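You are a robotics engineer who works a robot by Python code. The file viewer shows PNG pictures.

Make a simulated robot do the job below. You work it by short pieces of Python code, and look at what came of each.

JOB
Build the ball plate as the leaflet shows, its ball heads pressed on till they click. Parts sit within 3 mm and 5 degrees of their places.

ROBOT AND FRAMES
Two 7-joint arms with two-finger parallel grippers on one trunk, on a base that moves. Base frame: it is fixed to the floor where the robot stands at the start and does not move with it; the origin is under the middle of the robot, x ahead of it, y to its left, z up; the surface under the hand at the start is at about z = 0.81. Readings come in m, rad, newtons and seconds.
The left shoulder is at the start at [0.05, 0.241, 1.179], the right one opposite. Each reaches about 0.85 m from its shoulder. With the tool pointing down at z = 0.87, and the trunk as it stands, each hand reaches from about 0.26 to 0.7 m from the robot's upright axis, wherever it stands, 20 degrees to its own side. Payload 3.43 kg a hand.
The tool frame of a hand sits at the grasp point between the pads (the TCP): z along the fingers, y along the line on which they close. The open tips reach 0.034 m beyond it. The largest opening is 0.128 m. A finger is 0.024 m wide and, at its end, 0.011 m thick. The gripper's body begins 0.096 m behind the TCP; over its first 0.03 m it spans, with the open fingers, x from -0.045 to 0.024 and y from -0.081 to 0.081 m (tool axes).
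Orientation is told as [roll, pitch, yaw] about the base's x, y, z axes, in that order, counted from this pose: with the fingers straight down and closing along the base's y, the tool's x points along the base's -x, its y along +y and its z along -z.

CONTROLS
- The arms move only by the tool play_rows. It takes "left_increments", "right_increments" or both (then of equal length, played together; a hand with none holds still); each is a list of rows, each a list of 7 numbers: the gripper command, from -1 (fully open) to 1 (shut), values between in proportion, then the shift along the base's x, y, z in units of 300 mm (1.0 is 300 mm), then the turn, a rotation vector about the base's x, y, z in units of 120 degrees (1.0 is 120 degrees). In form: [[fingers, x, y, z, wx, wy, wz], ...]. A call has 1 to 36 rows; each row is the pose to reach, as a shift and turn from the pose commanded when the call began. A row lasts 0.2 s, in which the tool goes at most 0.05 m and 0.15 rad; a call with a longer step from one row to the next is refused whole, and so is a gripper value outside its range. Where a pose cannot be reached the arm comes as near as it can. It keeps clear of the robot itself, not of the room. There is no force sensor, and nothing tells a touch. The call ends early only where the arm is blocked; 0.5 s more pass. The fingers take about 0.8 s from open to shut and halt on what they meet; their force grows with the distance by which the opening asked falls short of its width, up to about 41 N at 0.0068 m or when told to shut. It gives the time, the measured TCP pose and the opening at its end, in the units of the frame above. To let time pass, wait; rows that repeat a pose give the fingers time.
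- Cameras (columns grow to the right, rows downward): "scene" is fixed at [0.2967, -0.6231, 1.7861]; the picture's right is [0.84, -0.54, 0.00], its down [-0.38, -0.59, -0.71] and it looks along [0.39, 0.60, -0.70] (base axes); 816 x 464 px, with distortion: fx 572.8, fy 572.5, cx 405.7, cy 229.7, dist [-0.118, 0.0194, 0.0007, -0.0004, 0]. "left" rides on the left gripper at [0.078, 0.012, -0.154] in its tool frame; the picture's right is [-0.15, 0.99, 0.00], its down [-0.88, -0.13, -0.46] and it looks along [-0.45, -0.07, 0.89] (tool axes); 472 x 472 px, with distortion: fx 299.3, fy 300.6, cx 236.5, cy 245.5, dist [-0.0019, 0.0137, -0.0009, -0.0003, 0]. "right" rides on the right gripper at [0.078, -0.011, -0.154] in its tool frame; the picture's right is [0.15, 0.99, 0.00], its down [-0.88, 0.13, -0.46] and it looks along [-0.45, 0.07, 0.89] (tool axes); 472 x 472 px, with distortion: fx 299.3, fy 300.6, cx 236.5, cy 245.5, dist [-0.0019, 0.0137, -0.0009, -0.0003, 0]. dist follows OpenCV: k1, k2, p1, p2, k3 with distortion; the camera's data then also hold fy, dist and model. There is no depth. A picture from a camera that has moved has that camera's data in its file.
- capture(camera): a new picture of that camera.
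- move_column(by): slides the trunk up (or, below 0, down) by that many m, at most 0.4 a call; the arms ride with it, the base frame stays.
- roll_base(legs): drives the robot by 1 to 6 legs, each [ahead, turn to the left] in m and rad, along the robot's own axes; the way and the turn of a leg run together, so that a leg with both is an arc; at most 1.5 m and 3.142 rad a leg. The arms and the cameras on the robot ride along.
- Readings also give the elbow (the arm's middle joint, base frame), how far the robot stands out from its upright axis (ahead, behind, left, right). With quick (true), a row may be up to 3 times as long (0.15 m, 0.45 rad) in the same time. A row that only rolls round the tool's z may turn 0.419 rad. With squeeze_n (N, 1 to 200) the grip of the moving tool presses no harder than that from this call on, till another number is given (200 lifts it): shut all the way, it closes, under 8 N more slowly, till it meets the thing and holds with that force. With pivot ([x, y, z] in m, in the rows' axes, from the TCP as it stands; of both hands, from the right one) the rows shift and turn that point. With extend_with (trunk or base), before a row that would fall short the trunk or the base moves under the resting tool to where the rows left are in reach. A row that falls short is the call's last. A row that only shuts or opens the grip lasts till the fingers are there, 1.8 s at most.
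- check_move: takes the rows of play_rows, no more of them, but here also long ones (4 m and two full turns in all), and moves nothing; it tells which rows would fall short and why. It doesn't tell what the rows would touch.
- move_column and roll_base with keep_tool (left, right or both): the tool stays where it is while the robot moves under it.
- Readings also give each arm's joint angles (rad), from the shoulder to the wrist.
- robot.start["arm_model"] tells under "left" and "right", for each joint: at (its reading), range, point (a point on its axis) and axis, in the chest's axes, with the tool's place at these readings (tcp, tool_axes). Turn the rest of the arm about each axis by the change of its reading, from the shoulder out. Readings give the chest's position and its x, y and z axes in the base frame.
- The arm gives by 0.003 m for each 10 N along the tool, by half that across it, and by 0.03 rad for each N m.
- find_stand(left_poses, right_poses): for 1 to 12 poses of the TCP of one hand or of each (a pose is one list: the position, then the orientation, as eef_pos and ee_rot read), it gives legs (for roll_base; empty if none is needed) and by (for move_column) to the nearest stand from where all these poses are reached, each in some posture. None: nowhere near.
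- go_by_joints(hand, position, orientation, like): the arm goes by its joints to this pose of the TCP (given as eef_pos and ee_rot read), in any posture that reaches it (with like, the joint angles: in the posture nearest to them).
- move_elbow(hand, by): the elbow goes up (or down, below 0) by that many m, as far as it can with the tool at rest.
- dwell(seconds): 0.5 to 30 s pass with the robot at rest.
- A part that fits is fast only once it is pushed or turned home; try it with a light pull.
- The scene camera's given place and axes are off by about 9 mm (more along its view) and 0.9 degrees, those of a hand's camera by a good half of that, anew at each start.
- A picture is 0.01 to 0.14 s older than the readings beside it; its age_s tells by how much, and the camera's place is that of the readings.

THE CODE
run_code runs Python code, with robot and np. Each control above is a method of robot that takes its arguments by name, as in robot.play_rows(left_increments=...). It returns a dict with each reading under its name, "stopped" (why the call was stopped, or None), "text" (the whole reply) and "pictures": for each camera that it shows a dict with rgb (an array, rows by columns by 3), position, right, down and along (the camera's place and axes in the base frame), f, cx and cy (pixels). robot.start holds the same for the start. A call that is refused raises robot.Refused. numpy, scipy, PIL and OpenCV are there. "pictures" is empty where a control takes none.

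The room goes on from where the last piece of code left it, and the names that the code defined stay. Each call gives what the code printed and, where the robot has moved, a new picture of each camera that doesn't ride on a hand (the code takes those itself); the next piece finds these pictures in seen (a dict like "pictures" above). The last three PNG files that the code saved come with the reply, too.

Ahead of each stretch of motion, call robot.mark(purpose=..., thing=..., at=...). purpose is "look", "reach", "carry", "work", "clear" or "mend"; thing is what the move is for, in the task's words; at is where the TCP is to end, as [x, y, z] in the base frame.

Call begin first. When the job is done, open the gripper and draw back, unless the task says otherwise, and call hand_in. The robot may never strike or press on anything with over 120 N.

Request:
begin()

```text
The code runs in /workdir/runs/start0.
clock: 0.0
left_eef_pos: [0.4124, 0.1537, 1.1651]
left_ee_rot: [-0.001, -0.001, -0.001]
left_opening: 0.1283
left_joint angles: [1.939, 0.611, -1.326, 1.693, -1.187, 1.967, -1.943]
left_elbow: [0.2978, 0.4048, 1.2788]
right_eef_pos: [0.329, -0.5005, 1.1381]
right_ee_rot: [0.001, -0.001, 0.0]
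right_opening: 0.1281
right_joint angles: [0.237, 2.157, -0.126, 1.719, 2.157, -1.623, 0.054]
right_elbow: [0.0276, -0.5016, 1.3462]
trunk travel left (down, up): [-0.35, 0.051]
robot x, y, heading: [-0.003, 0.0009, -0.001]
stands out: [0.457, 0.28, 0.47, 0.582]
chest position: [-0.0011, -0.0002, 1.1786]
chest axes: [[1.0, 0.0, 0.0], [0.0, 1.0, 0.0], [0.0, 0.0, 1.0]]
at 0 s; pictures: scene
```

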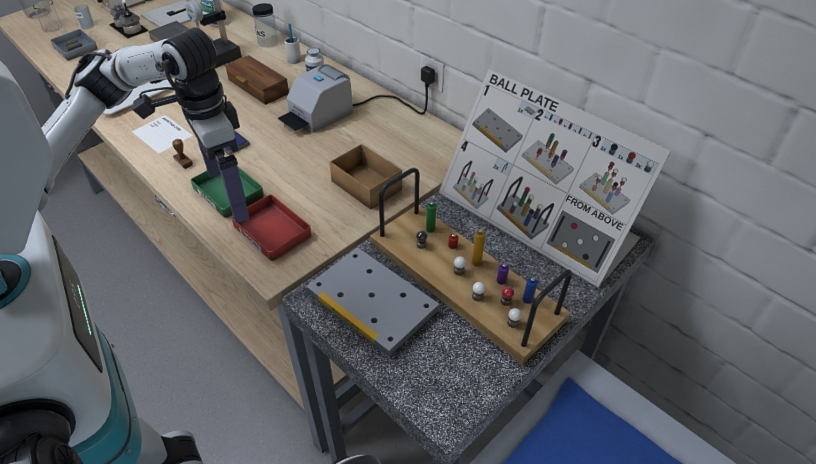

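```python
from PIL import Image
import cv2, os
print(robot.start.keys())
S=robot.capture(camera="scene")
L=robot.capture(camera="left"); R=robot.capture(camera="right")
print(S['text'])
def P(r,c): return r['pictures'][c]
s=P(S,'scene'); print({k:v for k,v in s.items() if k!='rgb'})
print({k:v for k,v in P(L,'left').items() if k!='rgb'})
print({k:v for k,v in P(R,'right').items() if k!='rgb'})
def crop(img,box,k,fn):
    Image.fromarray(img).crop(box).resize(((box[2]-box[0])*k,(box[3]-box[1])*k),Image.LANCZOS).save(fn)
crop(s['rgb'],(430,55,680,295),5,'leaf.png')
crop(s['rgb'],(290,155,590,375),5,'parts.png')
Image.fromarray(np.hstack([P(L,'left')['rgb'],P(R,'right')['rgb']])).save('hands.png')
print(robot.start['arm_model'])
```

```text
dict_keys(['stopped', 'text', 'clock', 'left_eef_pos', 'left_ee_rot', 'left_opening', 'left_joint angles', 'left_elbow', 'right_eef_pos', 'right_ee_rot', 'right_opening', 'right_joint angles', 'right_elbow', 'trunk travel left (down, up)', 'robot x, y, heading', 'stands out', 'chest position', 'chest axes', 'pictures', 'arm_model'])
taken
{'position': array([ 0.2967, -0.6231,  1.7861]), 'right': array([ 0.8423, -0.539 ,  0.    ]), 'down': array([-0.3769, -0.589 , -0.7149]), 'along': array([ 0.3853,  0.6022, -0.6992]), 'f': 572.8, 'cx': 405.7, 'cy': 229.7, 'fy': 572.5, 'dist': array([-0.118 ,  0.0194,  0.0007, -0.0004,  0.    ]), 'model': 'radial', 'age_s': 0.098}
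{'position': array([0.335 , 0.1661, 1.3189]), 'right': array([1.446e-01, 9.894e-01, 8.000e-04]), 'down': array([ 0.8807, -0.1291,  0.4558]), 'along': array([ 0.451 , -0.0652, -0.8902]), 'f': 299.3, 'cx': 236.5, 'cy': 245.5, 'fy': 300.6, 'dist': array([-0.0019,  0.0137, -0.0009, -0.0003,  0.    ]), 'model': 'radial', 'age_s': 0.081}
{'position': array([ 0.2511, -0.513 ,  1.2936]), 'right': array([-0.1448,  0.9894, -0.    ]), 'down': array([0.881 , 0.1289, 0.4551]), 'along': array([ 0.4503,  0.0659, -0.8904]), 'f': 299.3, 'cx': 236.5, 'cy': 245.5, 'fy': 300.6, 'dist': array([-0.0019,  0.0137, -0.0009, -0.0003,  0.    ]), 'model': 'radial', 'age_s': 0.078}
{'left': {'at': [1.93924, 0.61069, -1.32697, 1.69367, -1.18735, 1.96716, -1.94255], 'range': [[-1.15192, 2.96706], [-0.40143, 2.56563], [-2.56563, 2.56563], [0.03491, 2.51327], [-2.86234, 2.86234], [-2.00713, 2.00713], [-3.00197, 3.00197]], 'point': [[0.05, 0.1767, 0.0], [0.05, 0.2411, 0.0], [0.1211, 0.2945, 0.0274], [0.2956, 0.403, 0.1], [0.344, 0.33, 0.144], [0.4123, 0.1547, 0.2228], [0.4124, 0.1546, 0.1678]], 'axis': [[0.0, -1.0, 0.0], [-0.3602, 0.0, 0.9329], [-0.7642, -0.5734, -0.2951], [0.4787, -0.1978, -0.8554], [-0.3352, 0.8593, -0.3863], [0.9316, 0.3634, 0.0], [-0.0001, 0.0002, 1.0]], 'slides': [False, False, False, False, False, False, False], 'tcp': [0.4124, 0.1546, -0.0132], 'tool_axes': [[-1.0, -0.0002, -0.0001], [-0.0002, 1.0, -0.0002], [0.0001, -0.0002, -1.0]]}, 'right': {'at': [0.23771, 2.15793, -0.12479, 1.71897, 2.1567, -1.62281, 0.0548], 'range': [[-1.15192, 2.96706], [-0.40143, 2.56563], [-2.56563, 2.56563], [0.03491, 2.51327], [-2.86234, 2.86234], [-2.00713, 2.00713], [-3.00197, 3.00197]], 'point': [[0.05, -0.1768, 0.0], [0.05, -0.2412, 0.0], [0.0379, -0.3186, 0.0501], [0.0293, -0.5006, 0.1695], [0.1254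, -0.512, 0.1856], [0.3288, -0.5009, 0.1962], [0.3288, -0.5009, 0.1412]], 'axis': [[0.0, -1.0, 0.0], [-0.9719, 0.0, -0.2355], [-0.1305, -0.8326, 0.5384], [-0.0736, 0.5496, 0.8322], [0.9971, 0.0547, 0.052], [0.0548, -0.9985, -0.0001], [0.0, 0.0002, -1.0]], 'slides': [False, False, False, False, False, False, False], 'tcp': [0.3288, -0.5009, -0.0398], 'tool_axes': [[-1.0, 0.0001, 0.0], [0.0001, 1.0, 0.0002], [0.0, 0.0002, -1.0]]}}
at 0 s; pictures: leaf.png, parts.png, hands.png
```

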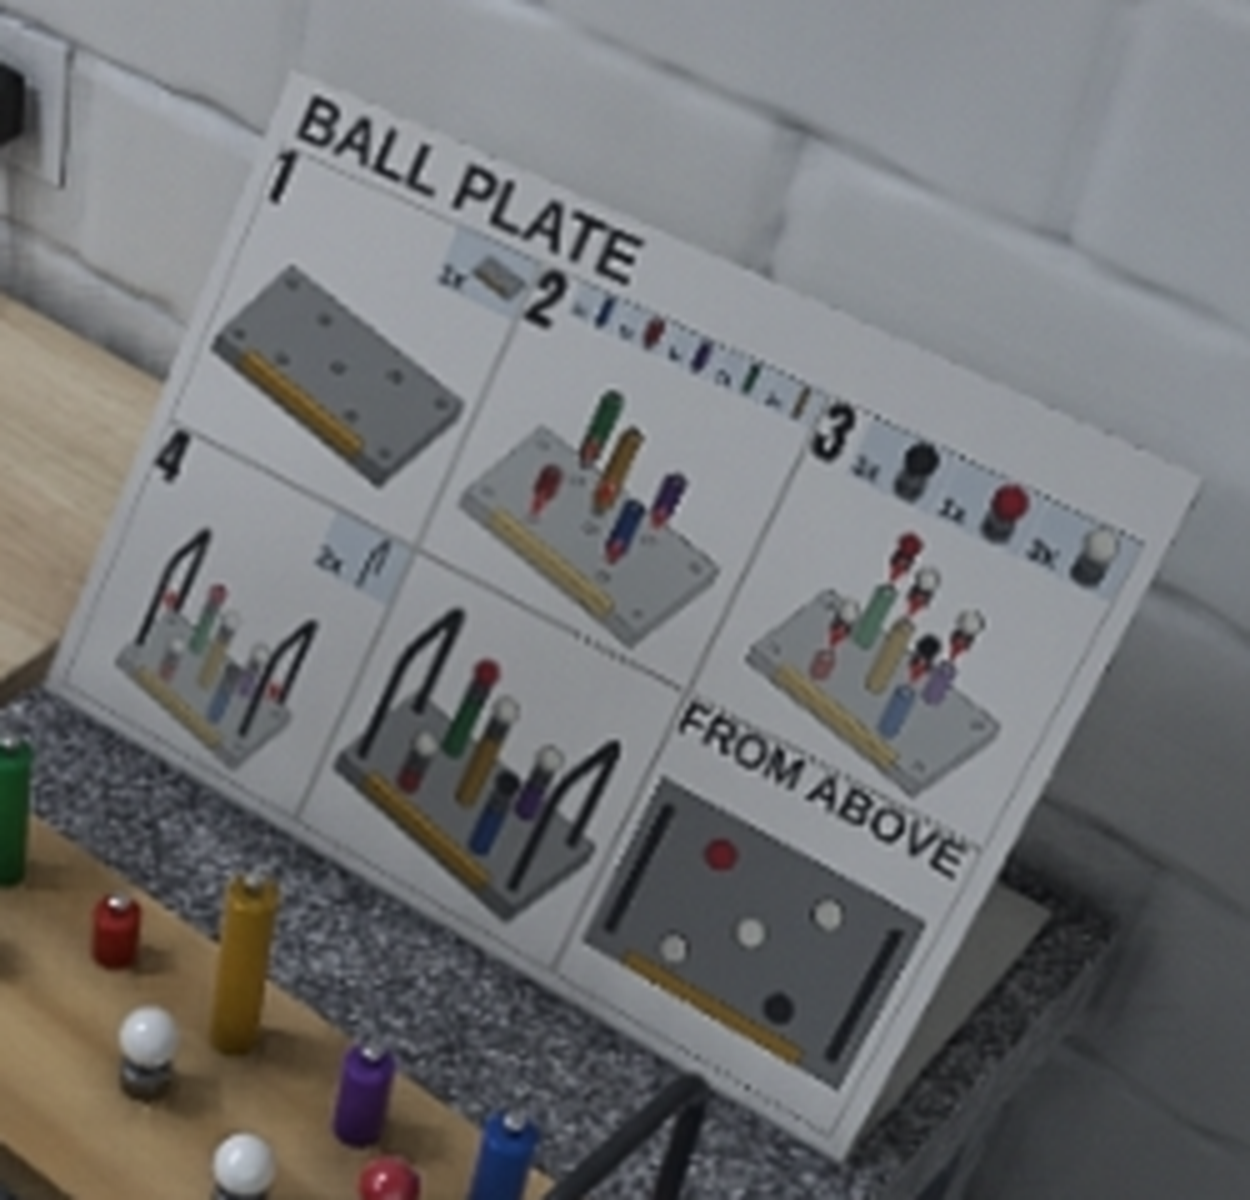

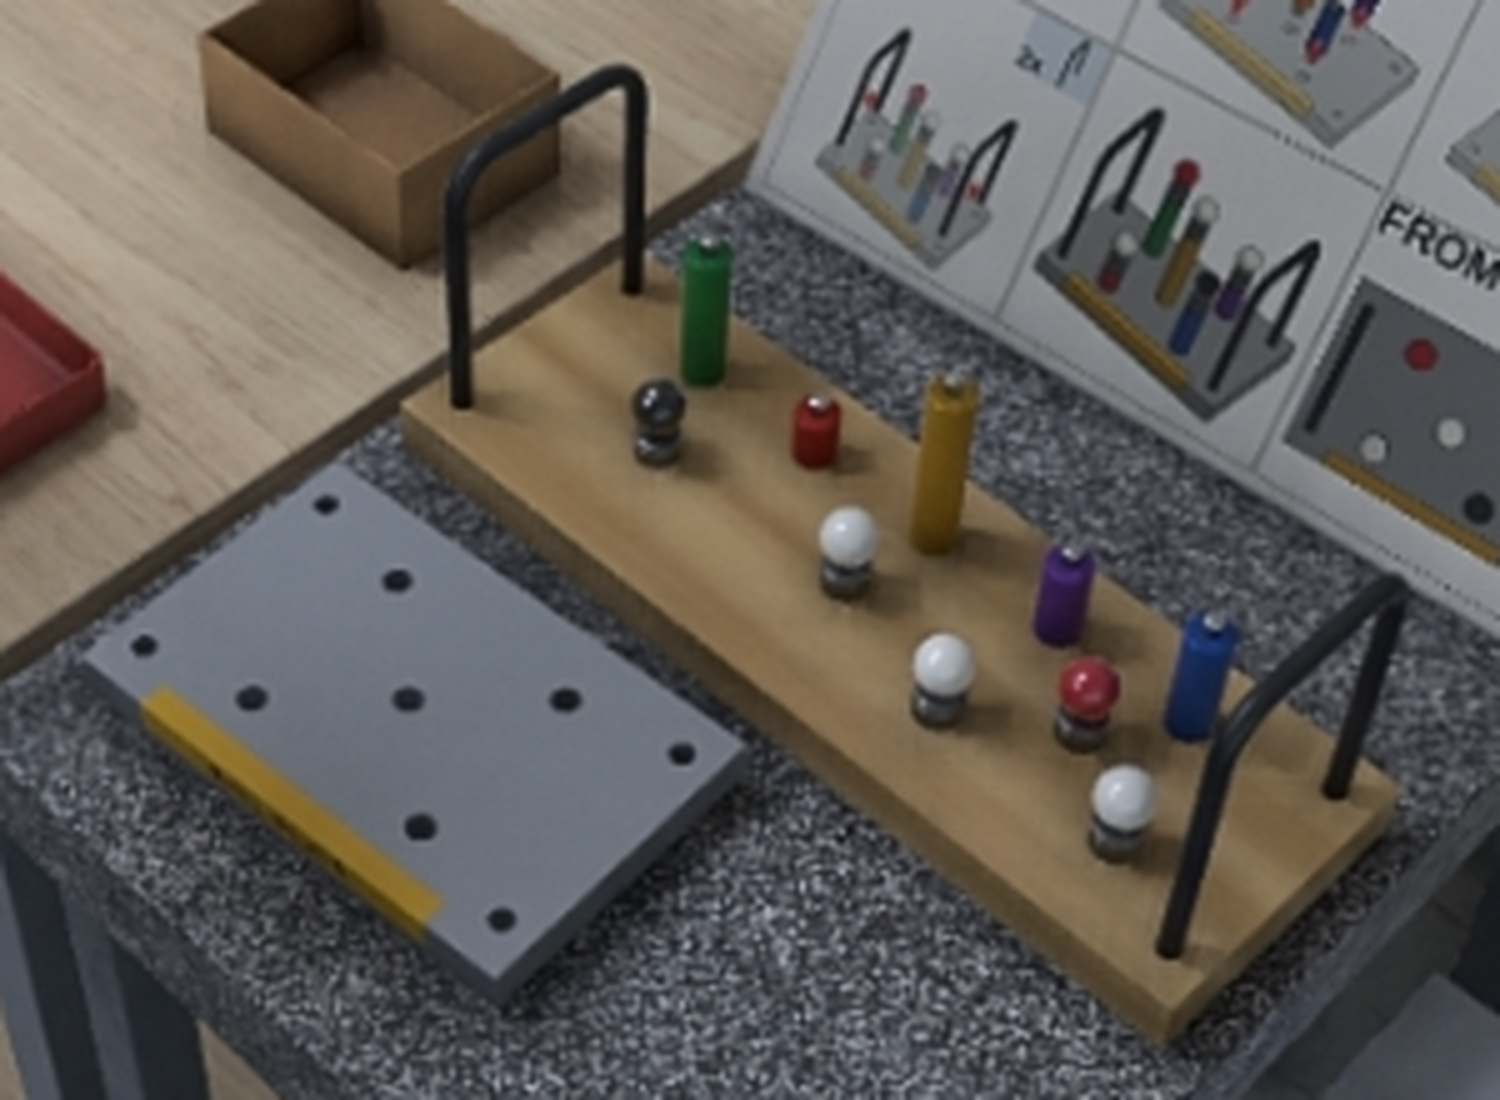

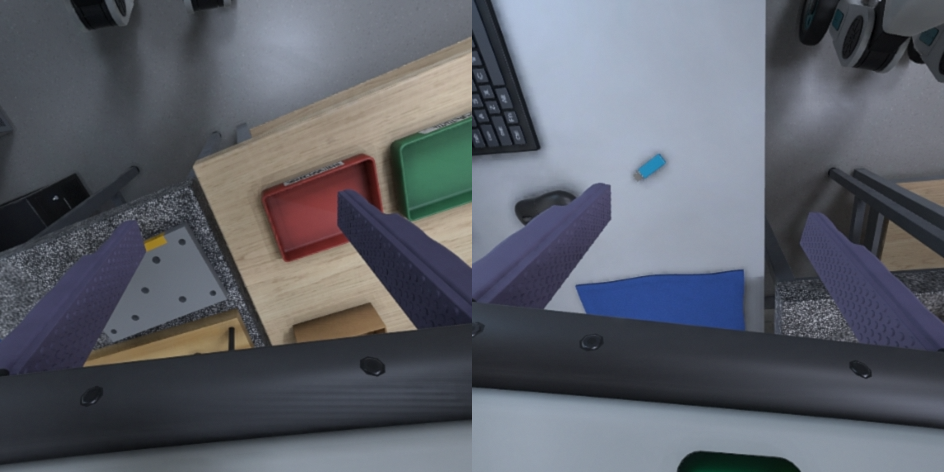

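```python
def K(p): return np.array([[p['f'],0,p['cx']],[0,p['fy'],p['cy']],[0,0,1.]])
def Rm(p): return np.array([p['right'],p['down'],p['along']]).T
def ray(p,uv):
    n=cv2.undistortPointsIter(np.array(uv,float).reshape(-1,1,2),K(p),np.array(p['dist']),None,None,(3,50,1e-10)).reshape(-1,2)
    d=np.c_[n,np.ones(len(n))]@Rm(p).T
    return d/np.linalg.norm(d,axis=1,keepdims=True)
def onz(p,uv,z):
    d=ray(p,uv); t=(z-p['position'][2])/d[:,2]
    return p['position']+d*t[:,None]
def proj(p,X):
    X=np.array(X,float).reshape(-1,3); c=(X-p['position'])@Rm(p)
    return cv2.projectPoints(c,np.zeros(3),np.zeros(3),K(p),np.array(p['dist']))[0].reshape(-1,2)
def tri(obs):
    A=np.zeros((3,3));b=np.zeros(3)
    for p,uv in obs:
        d=ray(p,uv)[0]; M=np.eye(3)-np.outer(d,d); A+=M; b+=M@p['position']
    X=np.linalg.solve(A,b)
    return X,[np.round(proj(p,X)[0]-uv,1) for p,uv in obs]
l0=P(L,'left'); r0=P(R,'right'); s0=s
def c5(x,y): return (290+(x+.5)/5-.5,155+(y+.5)/5-.5)
np.set_printoptions(precision=4,suppress=True,linewidth=160)
holes={'BL':(326,504),'FL':(144,646),'BR':(681,753),'FR':(501,919),'green':(397,580),'red':(251,698),'yellow':(408,699),'purple':(565,700),'blue':(420,827)}
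for k,v in holes.items(): print(k,onz(s0,c5(*v),0.825)[0])
for k,v in dict(c1=(338,465),c2=(85,655),c3=(497,980),c4=(745,745)).items(): print(k,onz(s0,c5(*v),0.825)[0])
for k,v in dict(g=(704,378),r=(815,458),y=(935,545),p=(1057,635),b=(1190,730),hb=(657,455),w1=(846,585),w2=(938,715),hr=(1080,738),w3=(1115,848),h1a=(461,403),h1b=(632,290),h2a=(1170,953),h2b=(1336,793)).items(): print(k,onz(s0,c5(*v),0.83)[0])
crop(l0['rgb'],(70,200,270,370),6,'l.png')
```

```text
BL [0.6823 0.1965 0.825 ]
FL [0.5733 0.1648 0.825 ]
BR [ 0.7389 -0.0111  0.825 ]
FR [ 0.6303 -0.0422  0.825 ]
green [0.6865 0.1386 0.825 ]
red [0.5993 0.1136 0.825 ]
yellow [0.6562 0.0767 0.825 ]
purple [0.7129 0.0398 0.825 ]
blue [0.626 0.015 0.825]
c1 [0.6991 0.2153 0.825 ]
c2 [0.5491 0.1741 0.825 ]
c3 [ 0.6137 -0.0663  0.825 ]
c4 [ 0.7641 -0.0222  0.825 ]
g [0.8723 0.1672 0.83  ]
r [0.8857 0.0955 0.83  ]
y [0.8993 0.022  0.83  ]
p [ 0.9119 -0.0495  0.83  ]
b [ 0.926 -0.122  0.83 ]
hb [0.825  0.1367 0.83  ]
w1 [0.8512 0.0244 0.83  ]
w2 [ 0.8404 -0.0567  0.83  ]
hr [ 0.8836 -0.0996  0.83  ]
w3 [ 0.8589 -0.1521  0.83  ]
h1a [0.7659 0.2151 0.83  ]
h1b [0.8774 0.2375 0.83  ]
h2a [ 0.8441 -0.2041  0.83  ]
h2b [ 0.9555 -0.1815  0.83  ]
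at 0 s; pictures: l.png
```

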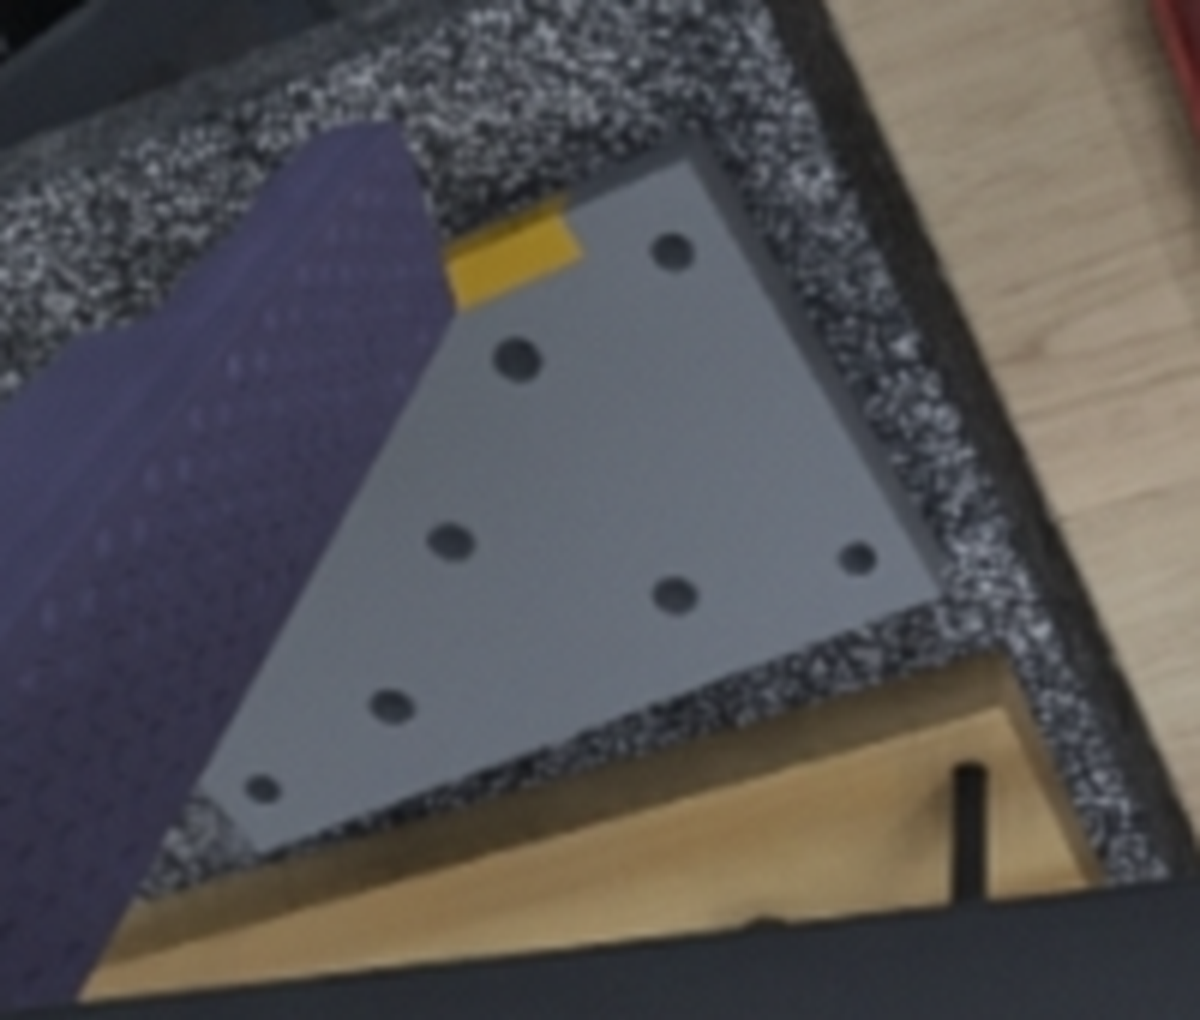

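```python
def cl(x,y): return (70+(x+.5)/6-.5,200+(y+.5)/6-.5)
lh={'FL':(672,252),'red':(517,360),'yellow':(450,542),'green':(675,596),'BL':(857,558),'purple':(392,706),'BR':(262,788)}
for k,v in lh.items(): print(k,tri([(s0,c5(*holes[k])),(l0,cl(*v))]))
print('board corner',tri([(s0,c5(403,405)),(l0,cl(1003,708))]))
print('handle foot',tri([(s0,c5(461,403)),(l0,cl(969,770))]))
for k,v in dict(tFL=(283,297),tFR=(447,462),tBR=(655,238),benchF=(270,302),benchF2=(0,35),deskC=(580,350),desk2=(470,463)).items(): print(k,onz(s0,v,0.81)[0])
for k,v in dict(leg1=(320,450),leg2=(340,462),wheel=(180,445)).items(): print(k,onz(s0,v,0.0)[0])
for k,v in dict(d1=(293,5),d2=(293,250),d3=(305,285),d4=(460,275)).items(): print(k,onz(r0,v,0.81)[0],onz(r0,v,0.75)[0])
for k,v in dict(leg=(362,175),w1=(385,40),w2=(335,25)).items(): print(k,onz(r0,v,0.0)[0])
for k,v in dict(leg=(135,172),leg2=(215,135),leg3=(243,127),w1=(105,15),w2=(210,5),box=(78,175)).items(): print(k,onz(l0,v,0.0)[0])
crop(s0['rgb'],(0,0,816,464),2,'s.png')
crop(l0['rgb'],(0,0,472,472),2,'l.png');crop(r0['rgb'],(0,0,472,472),2,'r.png')
```

```text
FL (array([0.5251, 0.0633, 0.9407]), [array([-5.4,  5.4]), array([2.9, 9.8])])
red (array([0.5485, 0.0187, 0.94  ]), [array([-5.2,  5.5]), array([2.9, 9.2])])
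yellow (array([ 0.5993, -0.0135,  0.9386]), [array([-4.6,  5.8]), array([2.8, 8.4])])
green (array([0.6262, 0.0405, 0.9372]), [array([-4.2,  6. ]), array([2.9, 8.5])])
BL (array([0.6222, 0.091 , 0.9368]), [array([-4.2,  6.1]), array([3.2, 8.9])])
purple (array([ 0.6503, -0.0455,  0.9373]), [array([-4.1,  5.8]), array([2.6, 7.7])])
BR (array([ 0.6731, -0.0904,  0.9378]), [array([-4. ,  5.9]), array([2.4, 7.4])])
board corner (array([0.6779, 0.1224, 0.9362]), [array([-3.4,  6.1]), array([3.4, 8.2])])
handle foot (array([0.6986, 0.1097, 0.9364]), [array([-3.3,  6.2]), array([3.3, 8.1])])
tFL [0.4948 0.1848 0.81  ]
tFR [ 0.5825 -0.3104  0.81  ]
tBR [ 1.3352 -0.1371  0.81  ]
benchF [0.4649 0.1872 0.81  ]
benchF2 [0.0268 2.1341 0.81  ]
deskC [ 0.9446 -0.2682  0.81  ]
desk2 [ 0.6151 -0.3339  0.81  ]
leg1 [0.4953 0.2033 0.    ]
leg2 [0.5312 0.1331 0.    ]
wheel [0.1046 0.46   0.    ]
d1 [ 0.1441 -0.4553  0.81  ] [ 0.1309 -0.4482  0.75  ]
d2 [ 0.4898 -0.3736  0.81  ] [ 0.5195 -0.3563  0.75  ]
d3 [ 0.5615 -0.3328  0.81  ] [ 0.6    -0.3105  0.75  ]
d4 [ 0.4965 -0.0466  0.81  ] [0.5269 0.0113 0.75  ]
leg [0.4889 0.0715 0.    ]
w1 [ 0.0148 -0.0099  0.    ]
w2 [-0.0022 -0.1997  0.    ]
leg [ 0.5811 -0.3196  0.    ]
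leg2 [0.4812 0.0554 0.    ]
leg3 [0.4673 0.1749 0.    ]
w1 [ 0.0352 -0.2583  0.    ]
w2 [0.0594 0.114  0.    ]
box [ 0.558  -0.5719  0.    ]
at 0 s; pictures: s.png, l.png, r.png
```

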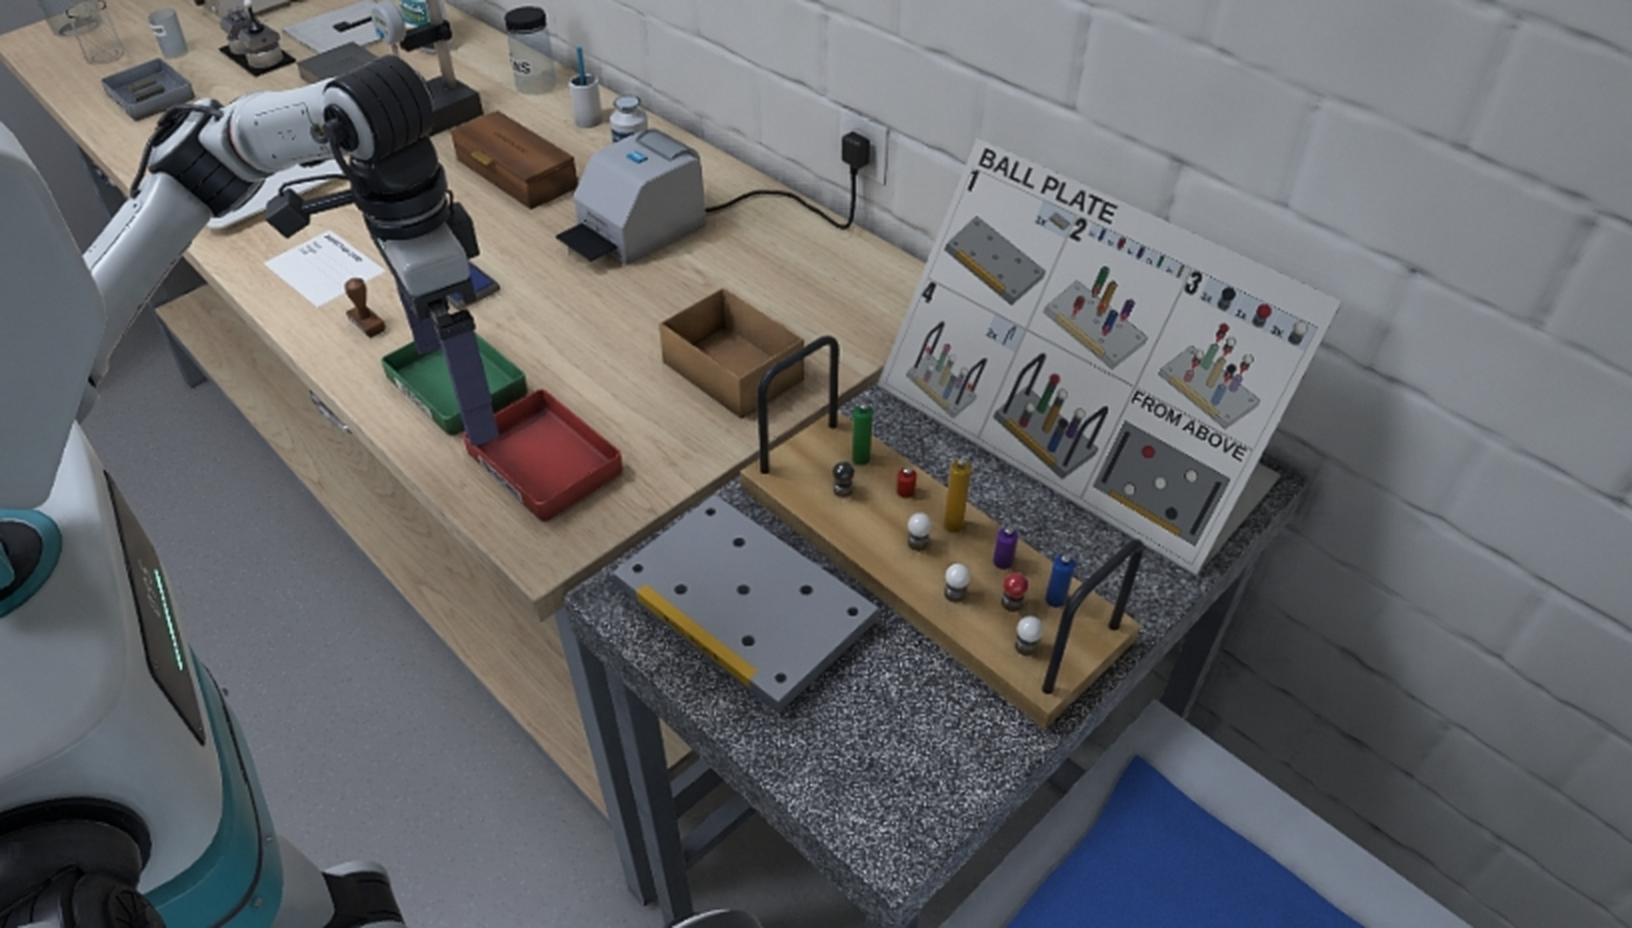

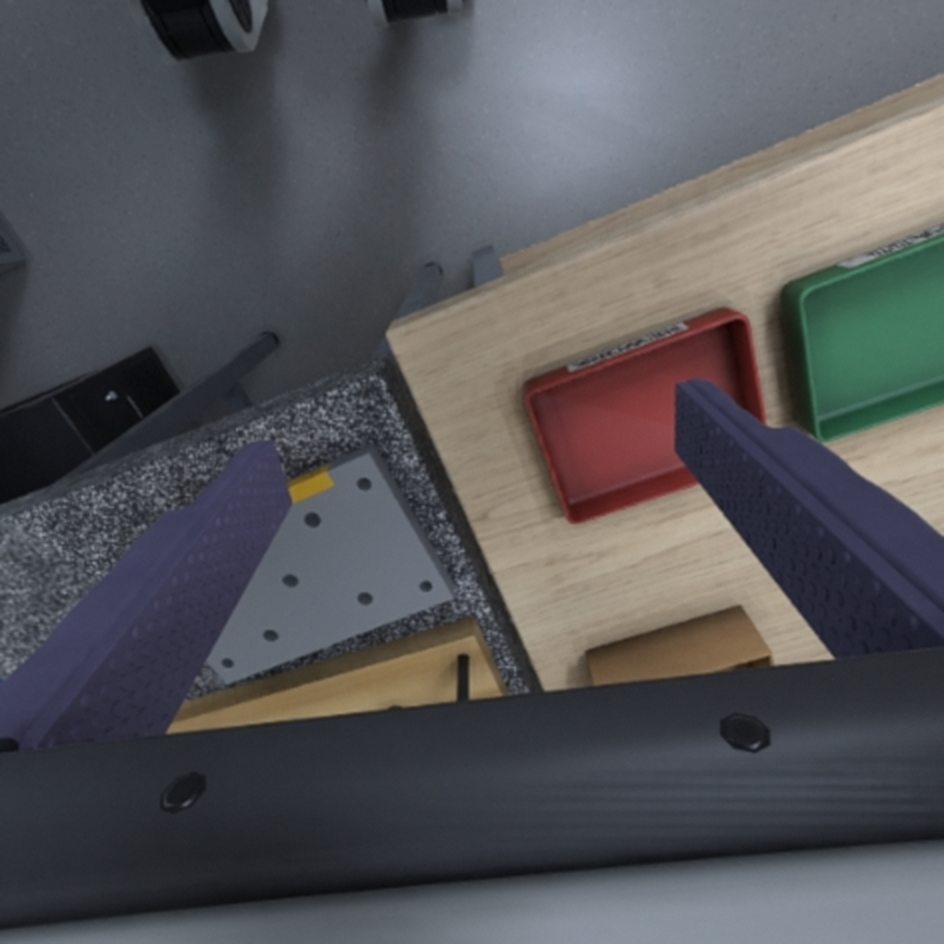

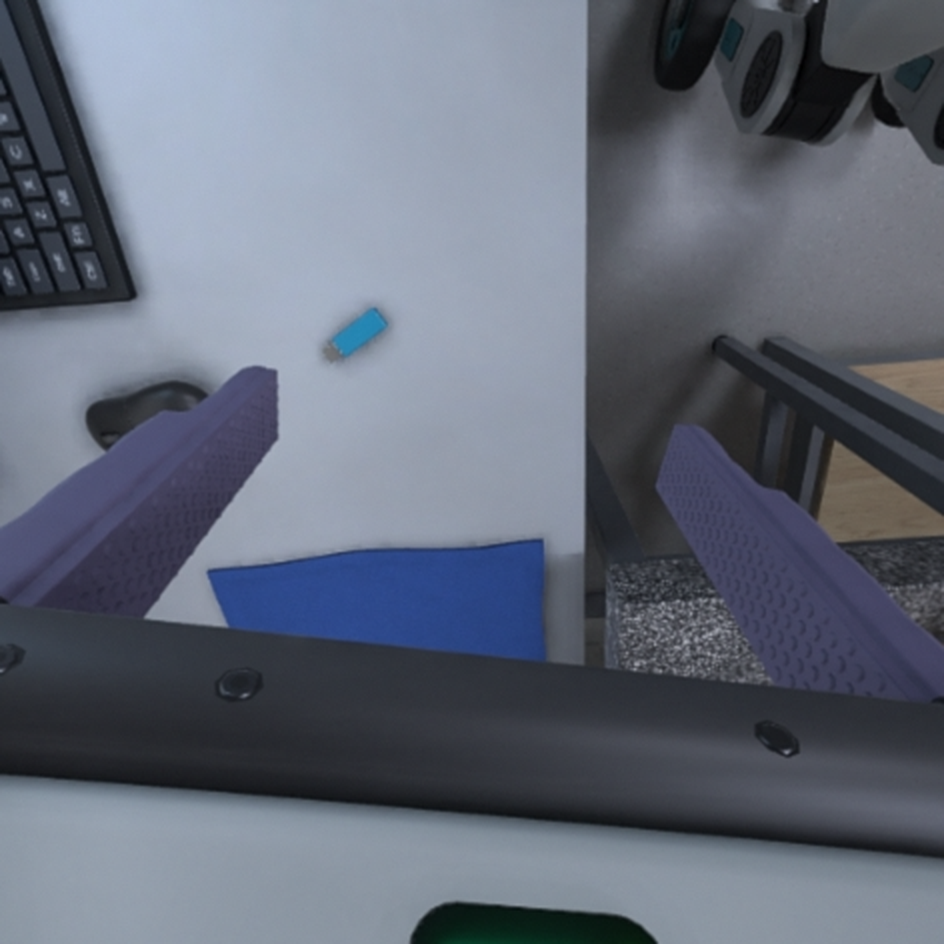

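```python
for k,v in holes.items(): print(k,onz(s0,c5(*v),0.938)[0], onz(l0,cl(*lh[k]),0.938)[0] if k in lh else '')
bpx=dict(g=(704,378),r=(815,458),y=(935,545),p=(1057,635),b=(1190,730),hb=(657,455),w1=(846,585),w2=(938,715),hr=(1080,738),w3=(1115,848),h1a=(461,403),h1b=(632,290),h2a=(1170,953),h2b=(1336,793))
tpx=dict(g=(708,252),r=(818,410),y=(952,390),p=(1070,560),b=(1212,630),hb=(659,404),w1=(849,536),w2=(943,664),hr=(1089,686),w3=(1124,796))
for k,v in bpx.items():
    B=onz(s0,c5(*v),0.938)[0]; h=''
    if k in tpx:
        zs=np.arange(0,0.15,0.0005); e=[np.linalg.norm(proj(s0,B+[0,0,z])[0]-c5(*tpx[k])) for z in zs]; h=zs[np.argmin(e)],min(e)
    print(k,B,h)
for k,v in dict(tFL=(283,297),tFR=(447,462),tBR=(655,238),benchF=(270,302),benchF2=(0,35),leafL=(440,193),leafR=(598,287)).items(): print(k,onz(s0,v,0.92)[0])
print('bench corner',tri([(s0,(270,302)),(l0,(194,163))]))
print('knee R',tri([(l0,(100,27)),(r0,(403,68))]))
print('knee L',tri([(l0,(208,9)),(r0,(468,78))]), tri([(l0,(208,9)),(s0,(190,440))]))
for v in [(90,305),(103,372),(140,440),(50,170)]:
    d=ray(s0,v)[0]; 
    print(v,[s0['position']+d*(y-s0['position'][1])/d[1] for y in (0,0.1)])
from scipy.spatial.transform import Rotation as Rot
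from scipy.optimize import least_squares
AM=robot.start['arm_model']
def fk(hand,q):
    m=AM[hand]; R=np.eye(3); t=np.zeros(3); pts=[]
    for i in range(7):
        a=np.array(m['axis'][i]); p=np.array(m['point'][i]); pts.append(R@p+t)
        Ri=Rot.from_rotvec(a/np.linalg.norm(a)*(q[i]-m['at'][i])).as_matrix()
        t=R@(p-Ri@p)+t; R=R@Ri
    return R@np.array(m['tcp'])+t, R@np.array(m['tool_axes']).T, pts
R0=np.diag([-1.,1,-1])
def Rtool(rpy): return Rot.from_euler('xyz',rpy).as_matrix()@R0
def ik(hand,pos,yaw,stand,q0,zc=1.1786):
    Rb=Rot.from_euler('z',stand[2]).as_matrix(); p=Rb.T@(np.array(pos)-[stand[0],stand[1],zc]); Rt=Rb.T@Rtool([0,0,yaw])
    rg=np.array(AM[hand]['range'])
    def f(q):
        a,b,_=fk(hand,q); return np.r_[a-p,0.3*Rot.from_matrix(b@Rt.T).as_rotvec(),0.001*(q-q0)]
    r=least_squares(f,np.clip(q0,rg[:,0]+.06,rg[:,1]-.06),bounds=(rg[:,0]+.05,rg[:,1]-.05))
    return r.x,np.linalg.norm(r.fun[:6])
q0=np.array(AM['right']['at'])
T=dict(g=(0.79,0.07,1.02),gh=(0.79,0.07,1.12),r=(0.805,0.005,0.98),b=(0.84,-0.19,1.0),hL=(0.745,0.12,1.07),hR=(0.82,-0.24,1.07),red=(0.548,0.02,0.98),blue=(0.57,-0.07,1.0),HL=(0.573,0.08,1.07),HR=(0.625,-0.1,1.07))
for st in [(0.18,0.02,0.26),(0.15,0.02,0.3),(0.2,0.03,0.3)]:
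    print(st)
    for k,v in T.items():
        q,e=ik('right',v,0.26,st,q0); print(' ',k,q.round(2),round(e,4),fk('right',q)[2][3].round(2))
print(robot.find_stand(right_poses=[list(v)+[0,0,0.26] for v in T.values()]))
```

```text
BL [0.637  0.1002 0.938 ] [0.6036 0.0893 0.938 ]
FL [0.5408 0.0722 0.938 ] [0.5105 0.062  0.938 ]
BR [ 0.6869 -0.083   0.938 ] [ 0.6563 -0.0888  0.938 ]
FR [ 0.5911 -0.1105  0.938 ] 
green [0.6407 0.049  0.938 ] [0.6086 0.0399 0.938 ]
red [0.5637 0.027  0.938 ] [0.5337 0.0179 0.938 ]
yellow [ 0.6139 -0.0056  0.938 ] [ 0.5834 -0.0135  0.938 ]
purple [ 0.664  -0.0381  0.938 ] [ 0.6334 -0.0444  0.938 ]
blue [ 0.5873 -0.06    0.938 ] 
g [0.8073 0.0779 0.938 ] (np.float64(0.07150000000000001), np.float64(0.22696463795211078))
r [0.8192 0.0144 0.938 ] (np.float64(0.028), np.float64(0.17077293196534013))
y [ 0.8313 -0.0509  0.938 ] (np.float64(0.08700000000000001), np.float64(0.569148856908894))
p [ 0.8424 -0.1143  0.938 ] (np.float64(0.043500000000000004), np.float64(0.08759653906505141))
b [ 0.8549 -0.1786  0.938 ] (np.float64(0.058), np.float64(0.4028501169631678))
hb [0.7653 0.0509 0.938 ] (np.float64(0.029500000000000002), np.float64(0.15776913642615575))
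w1 [ 0.7886 -0.0488  0.938 ] (np.float64(0.0285), np.float64(0.340261356617776))
w2 [ 0.779  -0.1207  0.938 ] (np.float64(0.03), np.float64(0.4161870751757254))
hr [ 0.8173 -0.1587  0.938 ] (np.float64(0.0305), np.float64(0.24282692102778486))
w3 [ 0.7954 -0.2053  0.938 ] (np.float64(0.0305), np.float64(0.5106120673309547))
h1a [0.7129 0.1205 0.938 ] 
h1b [0.8118 0.1402 0.938 ] 
h2a [ 0.7822 -0.2515  0.938 ] 
h2b [ 0.8811 -0.2313  0.938 ] 
tFL [0.4725 0.0938 0.92  ]
tFR [ 0.5503 -0.3456  0.92  ]
tBR [ 1.2182 -0.1918  0.92  ]
benchF [0.4459 0.0959 0.92  ]
benchF2 [0.0572 1.8234 0.92  ]
leafL [0.9065 0.1825 0.92  ]
leafR [ 1.0083 -0.2205  0.92  ]
bench corner (array([0.4287, 0.0979, 0.914 ]), [array([-8.1,  4.9]), array([ 2.6, 13.6])])
knee R (array([ 0.1528, -0.1283,  0.4633]), [array([-1. , -3.9]), array([-1.7,  3.4])])
knee L (array([0.132 , 0.1207, 0.3318]), [array([-0.1, -2. ]), array([-1.1,  1.6])]) (array([0.1836, 0.1296, 0.5466]), [array([0.1, 2.6]), array([-1.9,  0.4])])
(90, 305) [array([0.1853, 0.    , 1.1883]), array([0.1674, 0.1   , 1.0924])]
(103, 372) [array([0.1499, 0.    , 1.0481]), array([0.1264, 0.1   , 0.9297])]
(140, 440) [array([0.1341, 0.    , 0.835 ]), array([0.108 , 0.1   , 0.6824])]
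(50, 170) [array([0.2219, 0.    , 1.4062]), array([0.2099, 0.1   , 1.3453])]
(0.18, 0.02, 0.26)
  g [-1.1   2.52  1.14  1.55  1.94 -1.23  0.83] 0.1073 [ 0.29 -0.41  0.11]
  gh [-1.1   2.52  1.37  1.46  1.92 -1.47  0.82] 0.1091 [ 0.29 -0.41  0.12]
  r [-1.1   2.52  1.    1.49  1.97 -1.19  0.71] 0.0766 [ 0.29 -0.41  0.11]
  b [-1.1   2.52  0.78  1.02  2.16 -1.37  0.19] 0.0012 [ 0.29 -0.41  0.1 ]
  hL [-1.1   2.52  1.3   1.64  1.93 -1.31  0.96] 0.1243 [ 0.29 -0.41  0.11]
  hR [-0.84  2.52  0.49  1.06  2.36 -1.42  0.05] 0.0 [ 0.25 -0.42  0.16]
  red [-1.1   2.52  1.21  2.15  1.85 -1.27  1.42] 0.0226 [ 0.29 -0.41  0.11]
  blue [-0.63  2.52  0.69  2.19  2.11 -1.04  1.08] 0.0 [ 0.21 -0.41  0.2 ]
  HL [-1.1   2.52  1.46  1.99  1.97 -1.44  1.34] 0.0624 [ 0.29 -0.41  0.12]
  HR [-0.47  2.51  0.59  1.97  2.32 -1.21  0.75] 0.0 [ 0.18 -0.41  0.22]
(0.15, 0.02, 0.3)
  g [-1.1   2.52  1.11  1.47  1.95 -1.24  0.77] 0.1045 [ 0.29 -0.41  0.11]
  gh [-1.1   2.52  1.34  1.37  1.92 -1.48  0.77] 0.1065 [ 0.29 -0.41  0.11]
  r [-1.1   2.52  0.96  1.4   2.   -1.19  0.65] 0.076 [ 0.29 -0.41  0.11]
  b [-1.1   2.52  0.71  0.94  2.22 -1.36  0.12] 0.0097 [ 0.29 -0.41  0.1 ]
  hL [-1.1   2.52  1.27  1.56  1.93 -1.32  0.91] 0.119 [ 0.29 -0.41  0.11]
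  hR [-0.92  2.51  0.51  0.9   2.36 -1.47 -0.02] 0.0 [ 0.26 -0.42  0.14]
  red [-1.1   2.52  1.18  2.07  1.86 -1.29  1.37] 0.0103 [ 0.29 -0.41  0.11]
  blue [-0.6   2.52  0.6   2.13  2.15 -1.03  0.99] 0.0 [ 0.21 -0.41  0.2 ]
  HL [-1.1   2.52  1.42  1.9   1.96 -1.47  1.29] 0.051 [ 0.29 -0.41  0.12]
  HR [-0.47  2.52  0.51  1.89  2.33 -1.21  0.69] 0.0 [ 0.18 -0.41  0.22]
(0.2, 0.03, 0.3)
  g [-1.1   2.52  1.14  1.55  1.94 -1.29  0.86] 0.0767 [ 0.29 -0.41  0.11]
  gh [-1.1   2.52  1.39  1.45  1.92 -1.55  0.85] 0.0791 [ 0.29 -0.41  0.12]
  r [-1.1   2.52  0.99  1.48  1.98 -1.24  0.74] 0.0451 [ 0.29 -0.41  0.11]
  b [-0.89  2.52  0.42  1.21  2.37 -1.22  0.15] 0.0 [ 0.26 -0.42  0.15]
  hL [-1.1   2.52  1.31  1.64  1.93 -1.37  1.01] 0.0959 [ 0.29 -0.41  0.11]
  hR [-0.66  2.48  0.27  1.24  2.43 -1.33  0.04] 0.0 [ 0.22 -0.43  0.18]
  red [-1.1   2.52  1.23  2.22  1.84 -1.29  1.53] 0.0055 [ 0.29 -0.41  0.11]
  blue [-0.48  2.52  0.55  2.31  2.15 -0.96  1.09] 0.0 [ 0.18 -0.41  0.22]
  HL [-1.1   2.52  1.48  2.03  1.99 -1.48  1.43] 0.0426 [ 0.29 -0.41  0.12]
  HR [-0.3   2.52  0.42  2.08  2.37 -1.14  0.73] 0.0 [ 0.14 -0.42  0.24]
{'stopped': None, 'text': 'legs: [[0.15, 0.0], [0.0, 1.047]]\nby: -0.1', 'legs': [[0.15, 0.0], [0.0, 1.047]], 'by': -0.1, 'pictures': {}}
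at 0 s; pictures: scene
```

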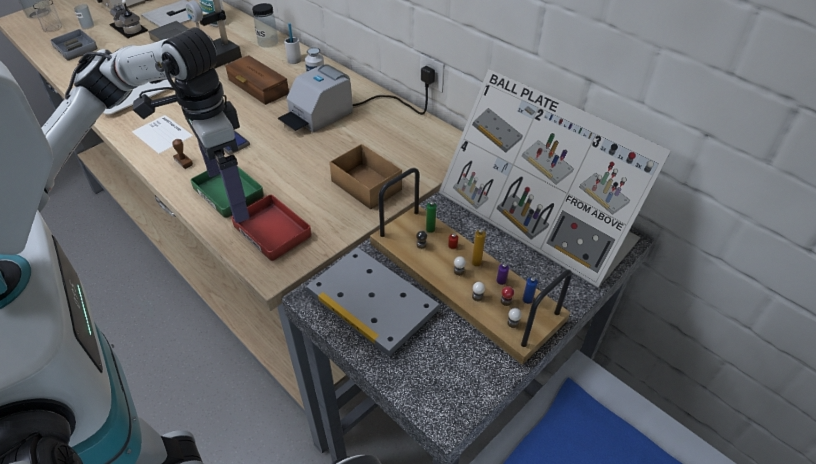

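```python
import time
q0=np.array([1.94,0.9,1.33,1.69,1.3,-1.7,1.5])
T=dict(g=(0.79,0.073,1.0),gh=(0.79,0.073,1.1),r=(0.80,0.01,0.975),y=(0.812,-0.055,1.1),b=(0.835,-0.183,1.0),hL=(0.745,0.125,1.06),hLu=(0.745,0.125,1.12),hR=(0.815,-0.245,1.06),hRu=(0.815,-0.245,1.18),red=(0.54,0.02,0.975),redu=(0.54,0.02,1.1),blue=(0.565,-0.065,1.0),HL=(0.565,0.08,1.07),HLu=(0.565,0.08,1.12),HR=(0.615,-0.1,1.07))
for st,zc in [((0.19,0.02,0.35),1.1786),((0.19,0.02,0.45),1.1786),((0.19,0.02,0.45),1.22)]:
    print(st,zc)
    for k,v in T.items():
        q,e=ik('right',v,0.26,st,q0,zc); a=fk('right',q)[2]
        print(' ',k,q.round(2),round(e,4),a[3].round(2),round(np.linalg.norm(a[5]-a[1]),3))
```

```text
(0.19, 0.02, 0.35) 1.1786
  g [ 1.37  0.29 -0.96  1.09  1.12 -1.96  0.75] 0.0 [ 0.35 -0.31 -0.05] 0.542
  gh [ 1.7   0.29 -1.22  0.95  1.45 -1.96  0.75] 0.0 [ 0.35 -0.31  0.05] 0.561
  r [ 1.27  0.45 -0.9   1.23  1.11 -1.96  0.69] 0.0 [ 0.33 -0.36 -0.07] 0.521
  y [ 1.72  0.63 -1.29  1.15  1.53 -1.96  0.62] 0.0 [ 0.31 -0.41  0.04] 0.534
  b [ 1.28  0.85 -0.86  1.25  1.21 -1.96  0.35] 0.0 [ 0.26 -0.46 -0.05] 0.519
  hL [ 1.57  0.21 -1.13  1.09  1.36 -1.96  0.93] 0.0 [ 0.36 -0.29  0.01] 0.542
  hLu [ 1.76  0.18 -1.27  0.97  1.54 -1.96  0.9 ] 0.0 [ 0.35 -0.28  0.06] 0.558
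  hR [ 1.56  1.05 -1.16  1.29  1.45 -1.96  0.3 ] 0.0 [ 0.22 -0.5   0.01] 0.512
  hRu [ 2.22  0.9  -1.87  1.02  1.8  -1.96  0.19] 0.0 [ 0.22 -0.47  0.12] 0.552
  red [ 1.24  0.59 -1.1   2.23  1.51 -1.96  1.65] 0.0 [ 0.31 -0.4  -0.08] 0.306
  redu [ 1.68  0.58 -1.12  2.08  1.92 -1.96  1.69] 0.0 [ 0.32 -0.4   0.04] 0.342
  blue [ 1.23  0.91 -0.96  2.32  1.65 -1.96  1.45] 0.0 [ 0.25 -0.48 -0.06] 0.281
  HL [ 1.58  0.41 -1.16  1.91  1.73 -1.96  1.62] 0.0 [ 0.34 -0.35  0.01] 0.386
  HLu [ 1.75  0.4  -1.19  1.82  1.86 -1.96  1.6 ] 0.0 [ 0.34 -0.35  0.06] 0.405
  HR [ 1.58  1.04 -1.12  2.12  1.82 -1.96  1.22] 0.0 [ 0.22 -0.5   0.01] 0.334
(0.19, 0.02, 0.45) 1.1786
  g [ 1.36  0.48 -0.99  1.25  1.22 -1.96  0.84] 0.0 [ 0.33 -0.37 -0.05] 0.517
  gh [ 1.71  0.48 -1.26  1.12  1.52 -1.96  0.84] 0.0 [ 0.33 -0.37  0.05] 0.538
  r [ 1.24  0.63 -0.9   1.37  1.19 -1.96  0.76] 0.0 [ 0.3  -0.41 -0.07] 0.497
  y [ 1.74  0.81 -1.33  1.29  1.59 -1.96  0.68] 0.0 [ 0.27 -0.45  0.04] 0.512
  b [ 1.19  1.03 -0.79  1.37  1.27 -1.96  0.39] 0.0 [ 0.21 -0.5  -0.05] 0.498
  hL [ 1.57  0.39 -1.16  1.25  1.43 -1.96  1.03] 0.0 [ 0.34 -0.34  0.01] 0.518
  hLu [ 1.77  0.37 -1.3   1.14  1.6  -1.96  1.  ] 0.0 [ 0.34 -0.33  0.06] 0.535
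  hR [ 1.55  1.24 -1.16  1.39  1.49 -1.96  0.32] 0.0 [ 0.17 -0.53  0.01] 0.494
  hRu [ 2.41  1.05 -2.07  1.14  1.83 -1.96  0.23] 0.0 [ 0.17 -0.5   0.12] 0.536
  red [ 1.2   0.71 -1.05  2.32  1.54 -1.96  1.72] 0.0 [ 0.28 -0.43 -0.08] 0.282
  redu [ 1.68  0.7  -1.1   2.17  1.97 -1.96  1.76] 0.0 [ 0.3  -0.43  0.04] 0.321
  blue [ 1.14  1.04 -0.85  2.4   1.69 -1.96  1.5 ] 0.0 [ 0.21 -0.5  -0.06] 0.257
  HL [ 1.58  0.53 -1.14  2.    1.77 -1.96  1.69] 0.0 [ 0.33 -0.38  0.01] 0.364
  HLu [ 1.76  0.53 -1.18  1.91  1.9  -1.96  1.67] 0.0 [ 0.32 -0.38  0.06] 0.384
  HR [ 1.57  1.2  -1.08  2.2   1.87 -1.96  1.25] 0.0 [ 0.18 -0.52  0.01] 0.312
(0.19, 0.02, 0.45) 1.22
  g [ 1.21  0.44 -0.87  1.27  1.07 -1.96  0.8 ] 0.0 [ 0.32 -0.36 -0.09] 0.514
  gh [ 1.56  0.49 -1.15  1.19  1.4  -1.96  0.86] 0.0 [ 0.33 -0.37  0.01] 0.527
  r [ 1.08  0.58 -0.76  1.38  1.03 -1.96  0.71] 0.0 [ 0.29 -0.4  -0.11] 0.496
  y [ 1.56  0.82 -1.16  1.35  1.47 -1.96  0.7 ] 0.0 [ 0.27 -0.46  0.  ] 0.501
  b [ 0.98  0.97 -0.58  1.38  1.13 -1.96  0.35] 0.0 [ 0.21 -0.49 -0.09] 0.495
  hL [ 1.43  0.38 -1.07  1.3   1.31 -1.96  1.02] 0.0 [ 0.34 -0.34 -0.03] 0.51
  hLu [ 1.63  0.38 -1.2   1.22  1.49 -1.96  1.02] 0.0 [ 0.34 -0.34  0.02] 0.522
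  hR [ 1.18  1.21 -0.79  1.43  1.37 -1.96  0.32] 0.0 [ 0.17 -0.53 -0.03] 0.486
  hRu [ 2.19  1.15 -1.82  1.25  1.71 -1.96  0.28] 0.0 [ 0.17 -0.52  0.08] 0.519
  red [ 1.03  0.7  -1.04  2.32  1.37 -1.96  1.66] 0.0 [ 0.27 -0.43 -0.12] 0.28
  redu [ 1.52  0.7  -1.07  2.24  1.84 -1.96  1.77] 0.0 [ 0.3  -0.43 -0.  ] 0.303
  blue [ 0.91  1.02 -0.77  2.43  1.51 -1.96  1.45] 0.0 [ 0.2 -0.5 -0.1] 0.251
  HL [ 1.44  0.54 -1.13  2.05  1.64 -1.96  1.69] 0.0 [ 0.32 -0.38 -0.03] 0.351
  HLu [ 1.61  0.53 -1.15  1.99  1.79 -1.96  1.69] 0.0 [ 0.33 -0.38  0.02] 0.367
  HR [ 1.24  1.19 -0.86  2.25  1.73 -1.96  1.24] 0.0 [ 0.18 -0.52 -0.03] 0.298
at 0 s; pictures: none, as the robot has not moved
```

```python
def ik2(hand,pos,yaw,stand,q0,q6,zc=1.1786,Rw=None):
    Rb=Rot.from_euler('z',stand[2]).as_matrix(); p=Rb.T@(np.array(pos)-[stand[0],stand[1],zc]); Rt=Rb.T@(Rtool([0,0,yaw]) if Rw is None else Rw)
    rg=np.array(AM[hand]['range'])
    def f(q):
        a,b,_=fk(hand,q); return np.r_[a-p,0.3*Rot.from_matrix(b@Rt.T).as_rotvec(),0.01*(q[5]-q6),0.0002*(q-q0)]
    r=least_squares(f,np.clip(q0,rg[:,0]+.06,rg[:,1]-.06),bounds=(rg[:,0]+.05,rg[:,1]-.05))
    return r.x,np.linalg.norm(r.fun[:6])
st=(0.18*np.sin(.42)/.42,0.18*(1-np.cos(.42))/.42,0.42); print(st)
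q0=np.array([2.0,0.8,-1.6,1.5,1.7,-1.8,0.6])
T['look']=(0.69,-0.11,1.16)
for k,v in T.items():
    q,e=ik2('right',v,0.22,st,q0,-1.8); a=fk('right',q)[2]
    print(' ',k,q.round(2),round(e,4),a[3].round(2),round(np.linalg.norm(a[5]-a[1]),3))
qlook=q
Rb=Rot.from_euler('z',st[2]).as_matrix(); ppre=Rb.T@(np.array(T['look'])-[st[0],st[1],0]); print(ppre)
print(robot.check_move(right_increments=[[-1,(0.58-0.329)/.3,(-0.2+0.5)/.3,-0.1/.3,0,0,-0.2/2.094]])['text'])
```

```text
(np.float64(0.1747544798826729), np.float64(0.037247597009010744), 0.42)
  g [ 1.52  0.51 -1.28  1.17  1.43 -1.8   0.84] 0.0 [ 0.33 -0.38 -0.01] 0.53
  gh [ 1.88  0.47 -1.6   1.03  1.76 -1.8   0.79] 0.0 [ 0.32 -0.36  0.09] 0.55
  r [ 1.42  0.67 -1.2   1.29  1.37 -1.8   0.77] 0.0 [ 0.3  -0.42 -0.03] 0.512
  y [ 1.95  0.77 -1.7   1.18  1.77 -1.8   0.61] 0.0 [ 0.27 -0.44  0.09] 0.529
  b [ 1.49  1.05 -1.24  1.24  1.44 -1.8   0.37] 0.0 [ 0.22 -0.5  -0.01] 0.52
  hL [ 1.73  0.41 -1.44  1.19  1.64 -1.8   1.  ] 0.0 [ 0.34 -0.35  0.05] 0.527
  hLu [ 1.93  0.36 -1.62  1.08  1.83 -1.8   0.94] 0.0 [ 0.33 -0.33  0.1 ] 0.544
  hR [ 1.95  1.18 -1.73  1.26  1.65 -1.8   0.27] 0.0 [ 0.18 -0.52  0.05] 0.517
  hRu [ 2.52  0.88 -2.48  0.99  2.07 -1.8   0.1 ] 0.0 [ 0.18 -0.47  0.16] 0.556
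  red [ 1.38  0.81 -1.24  2.29  1.6  -1.8   1.66] 0.0 [ 0.27 -0.45 -0.04] 0.289
  redu [ 1.91  0.8  -1.37  2.14  2.02 -1.8   1.62] 0.0 [ 0.27 -0.45  0.08] 0.327
  blue [ 1.42  1.16 -1.17  2.35  1.72 -1.8   1.4 ] 0.0 [ 0.19 -0.52 -0.01] 0.271
  HL [ 1.76  0.62 -1.36  1.98  1.85 -1.8   1.61] 0.0 [ 0.31 -0.4   0.05] 0.368
  HLu [ 1.95  0.6  -1.43  1.9   1.99 -1.8   1.57] 0.0 [ 0.3 -0.4  0.1] 0.389
  HR [ 2.04  1.24 -1.64  2.14  1.9  -1.8   1.14] 0.0 [ 0.16 -0.53  0.05] 0.328
  look [ 2.52  1.01 -2.12  1.7   2.07 -1.8   0.81] 0.0 [ 0.16 -0.49  0.14] 0.433
[ 0.4104 -0.3445  1.16  ]
right hand would fall short: row 1 (row 1: joint 1, 2 at its end (1 is at the shoulder); short by 0.041 m and 0.017 rad; another posture of the arm reaches the last pose; with extend_with the robot looks for a place from which the rows are in reach)
at 0 s; pictures: scene
```

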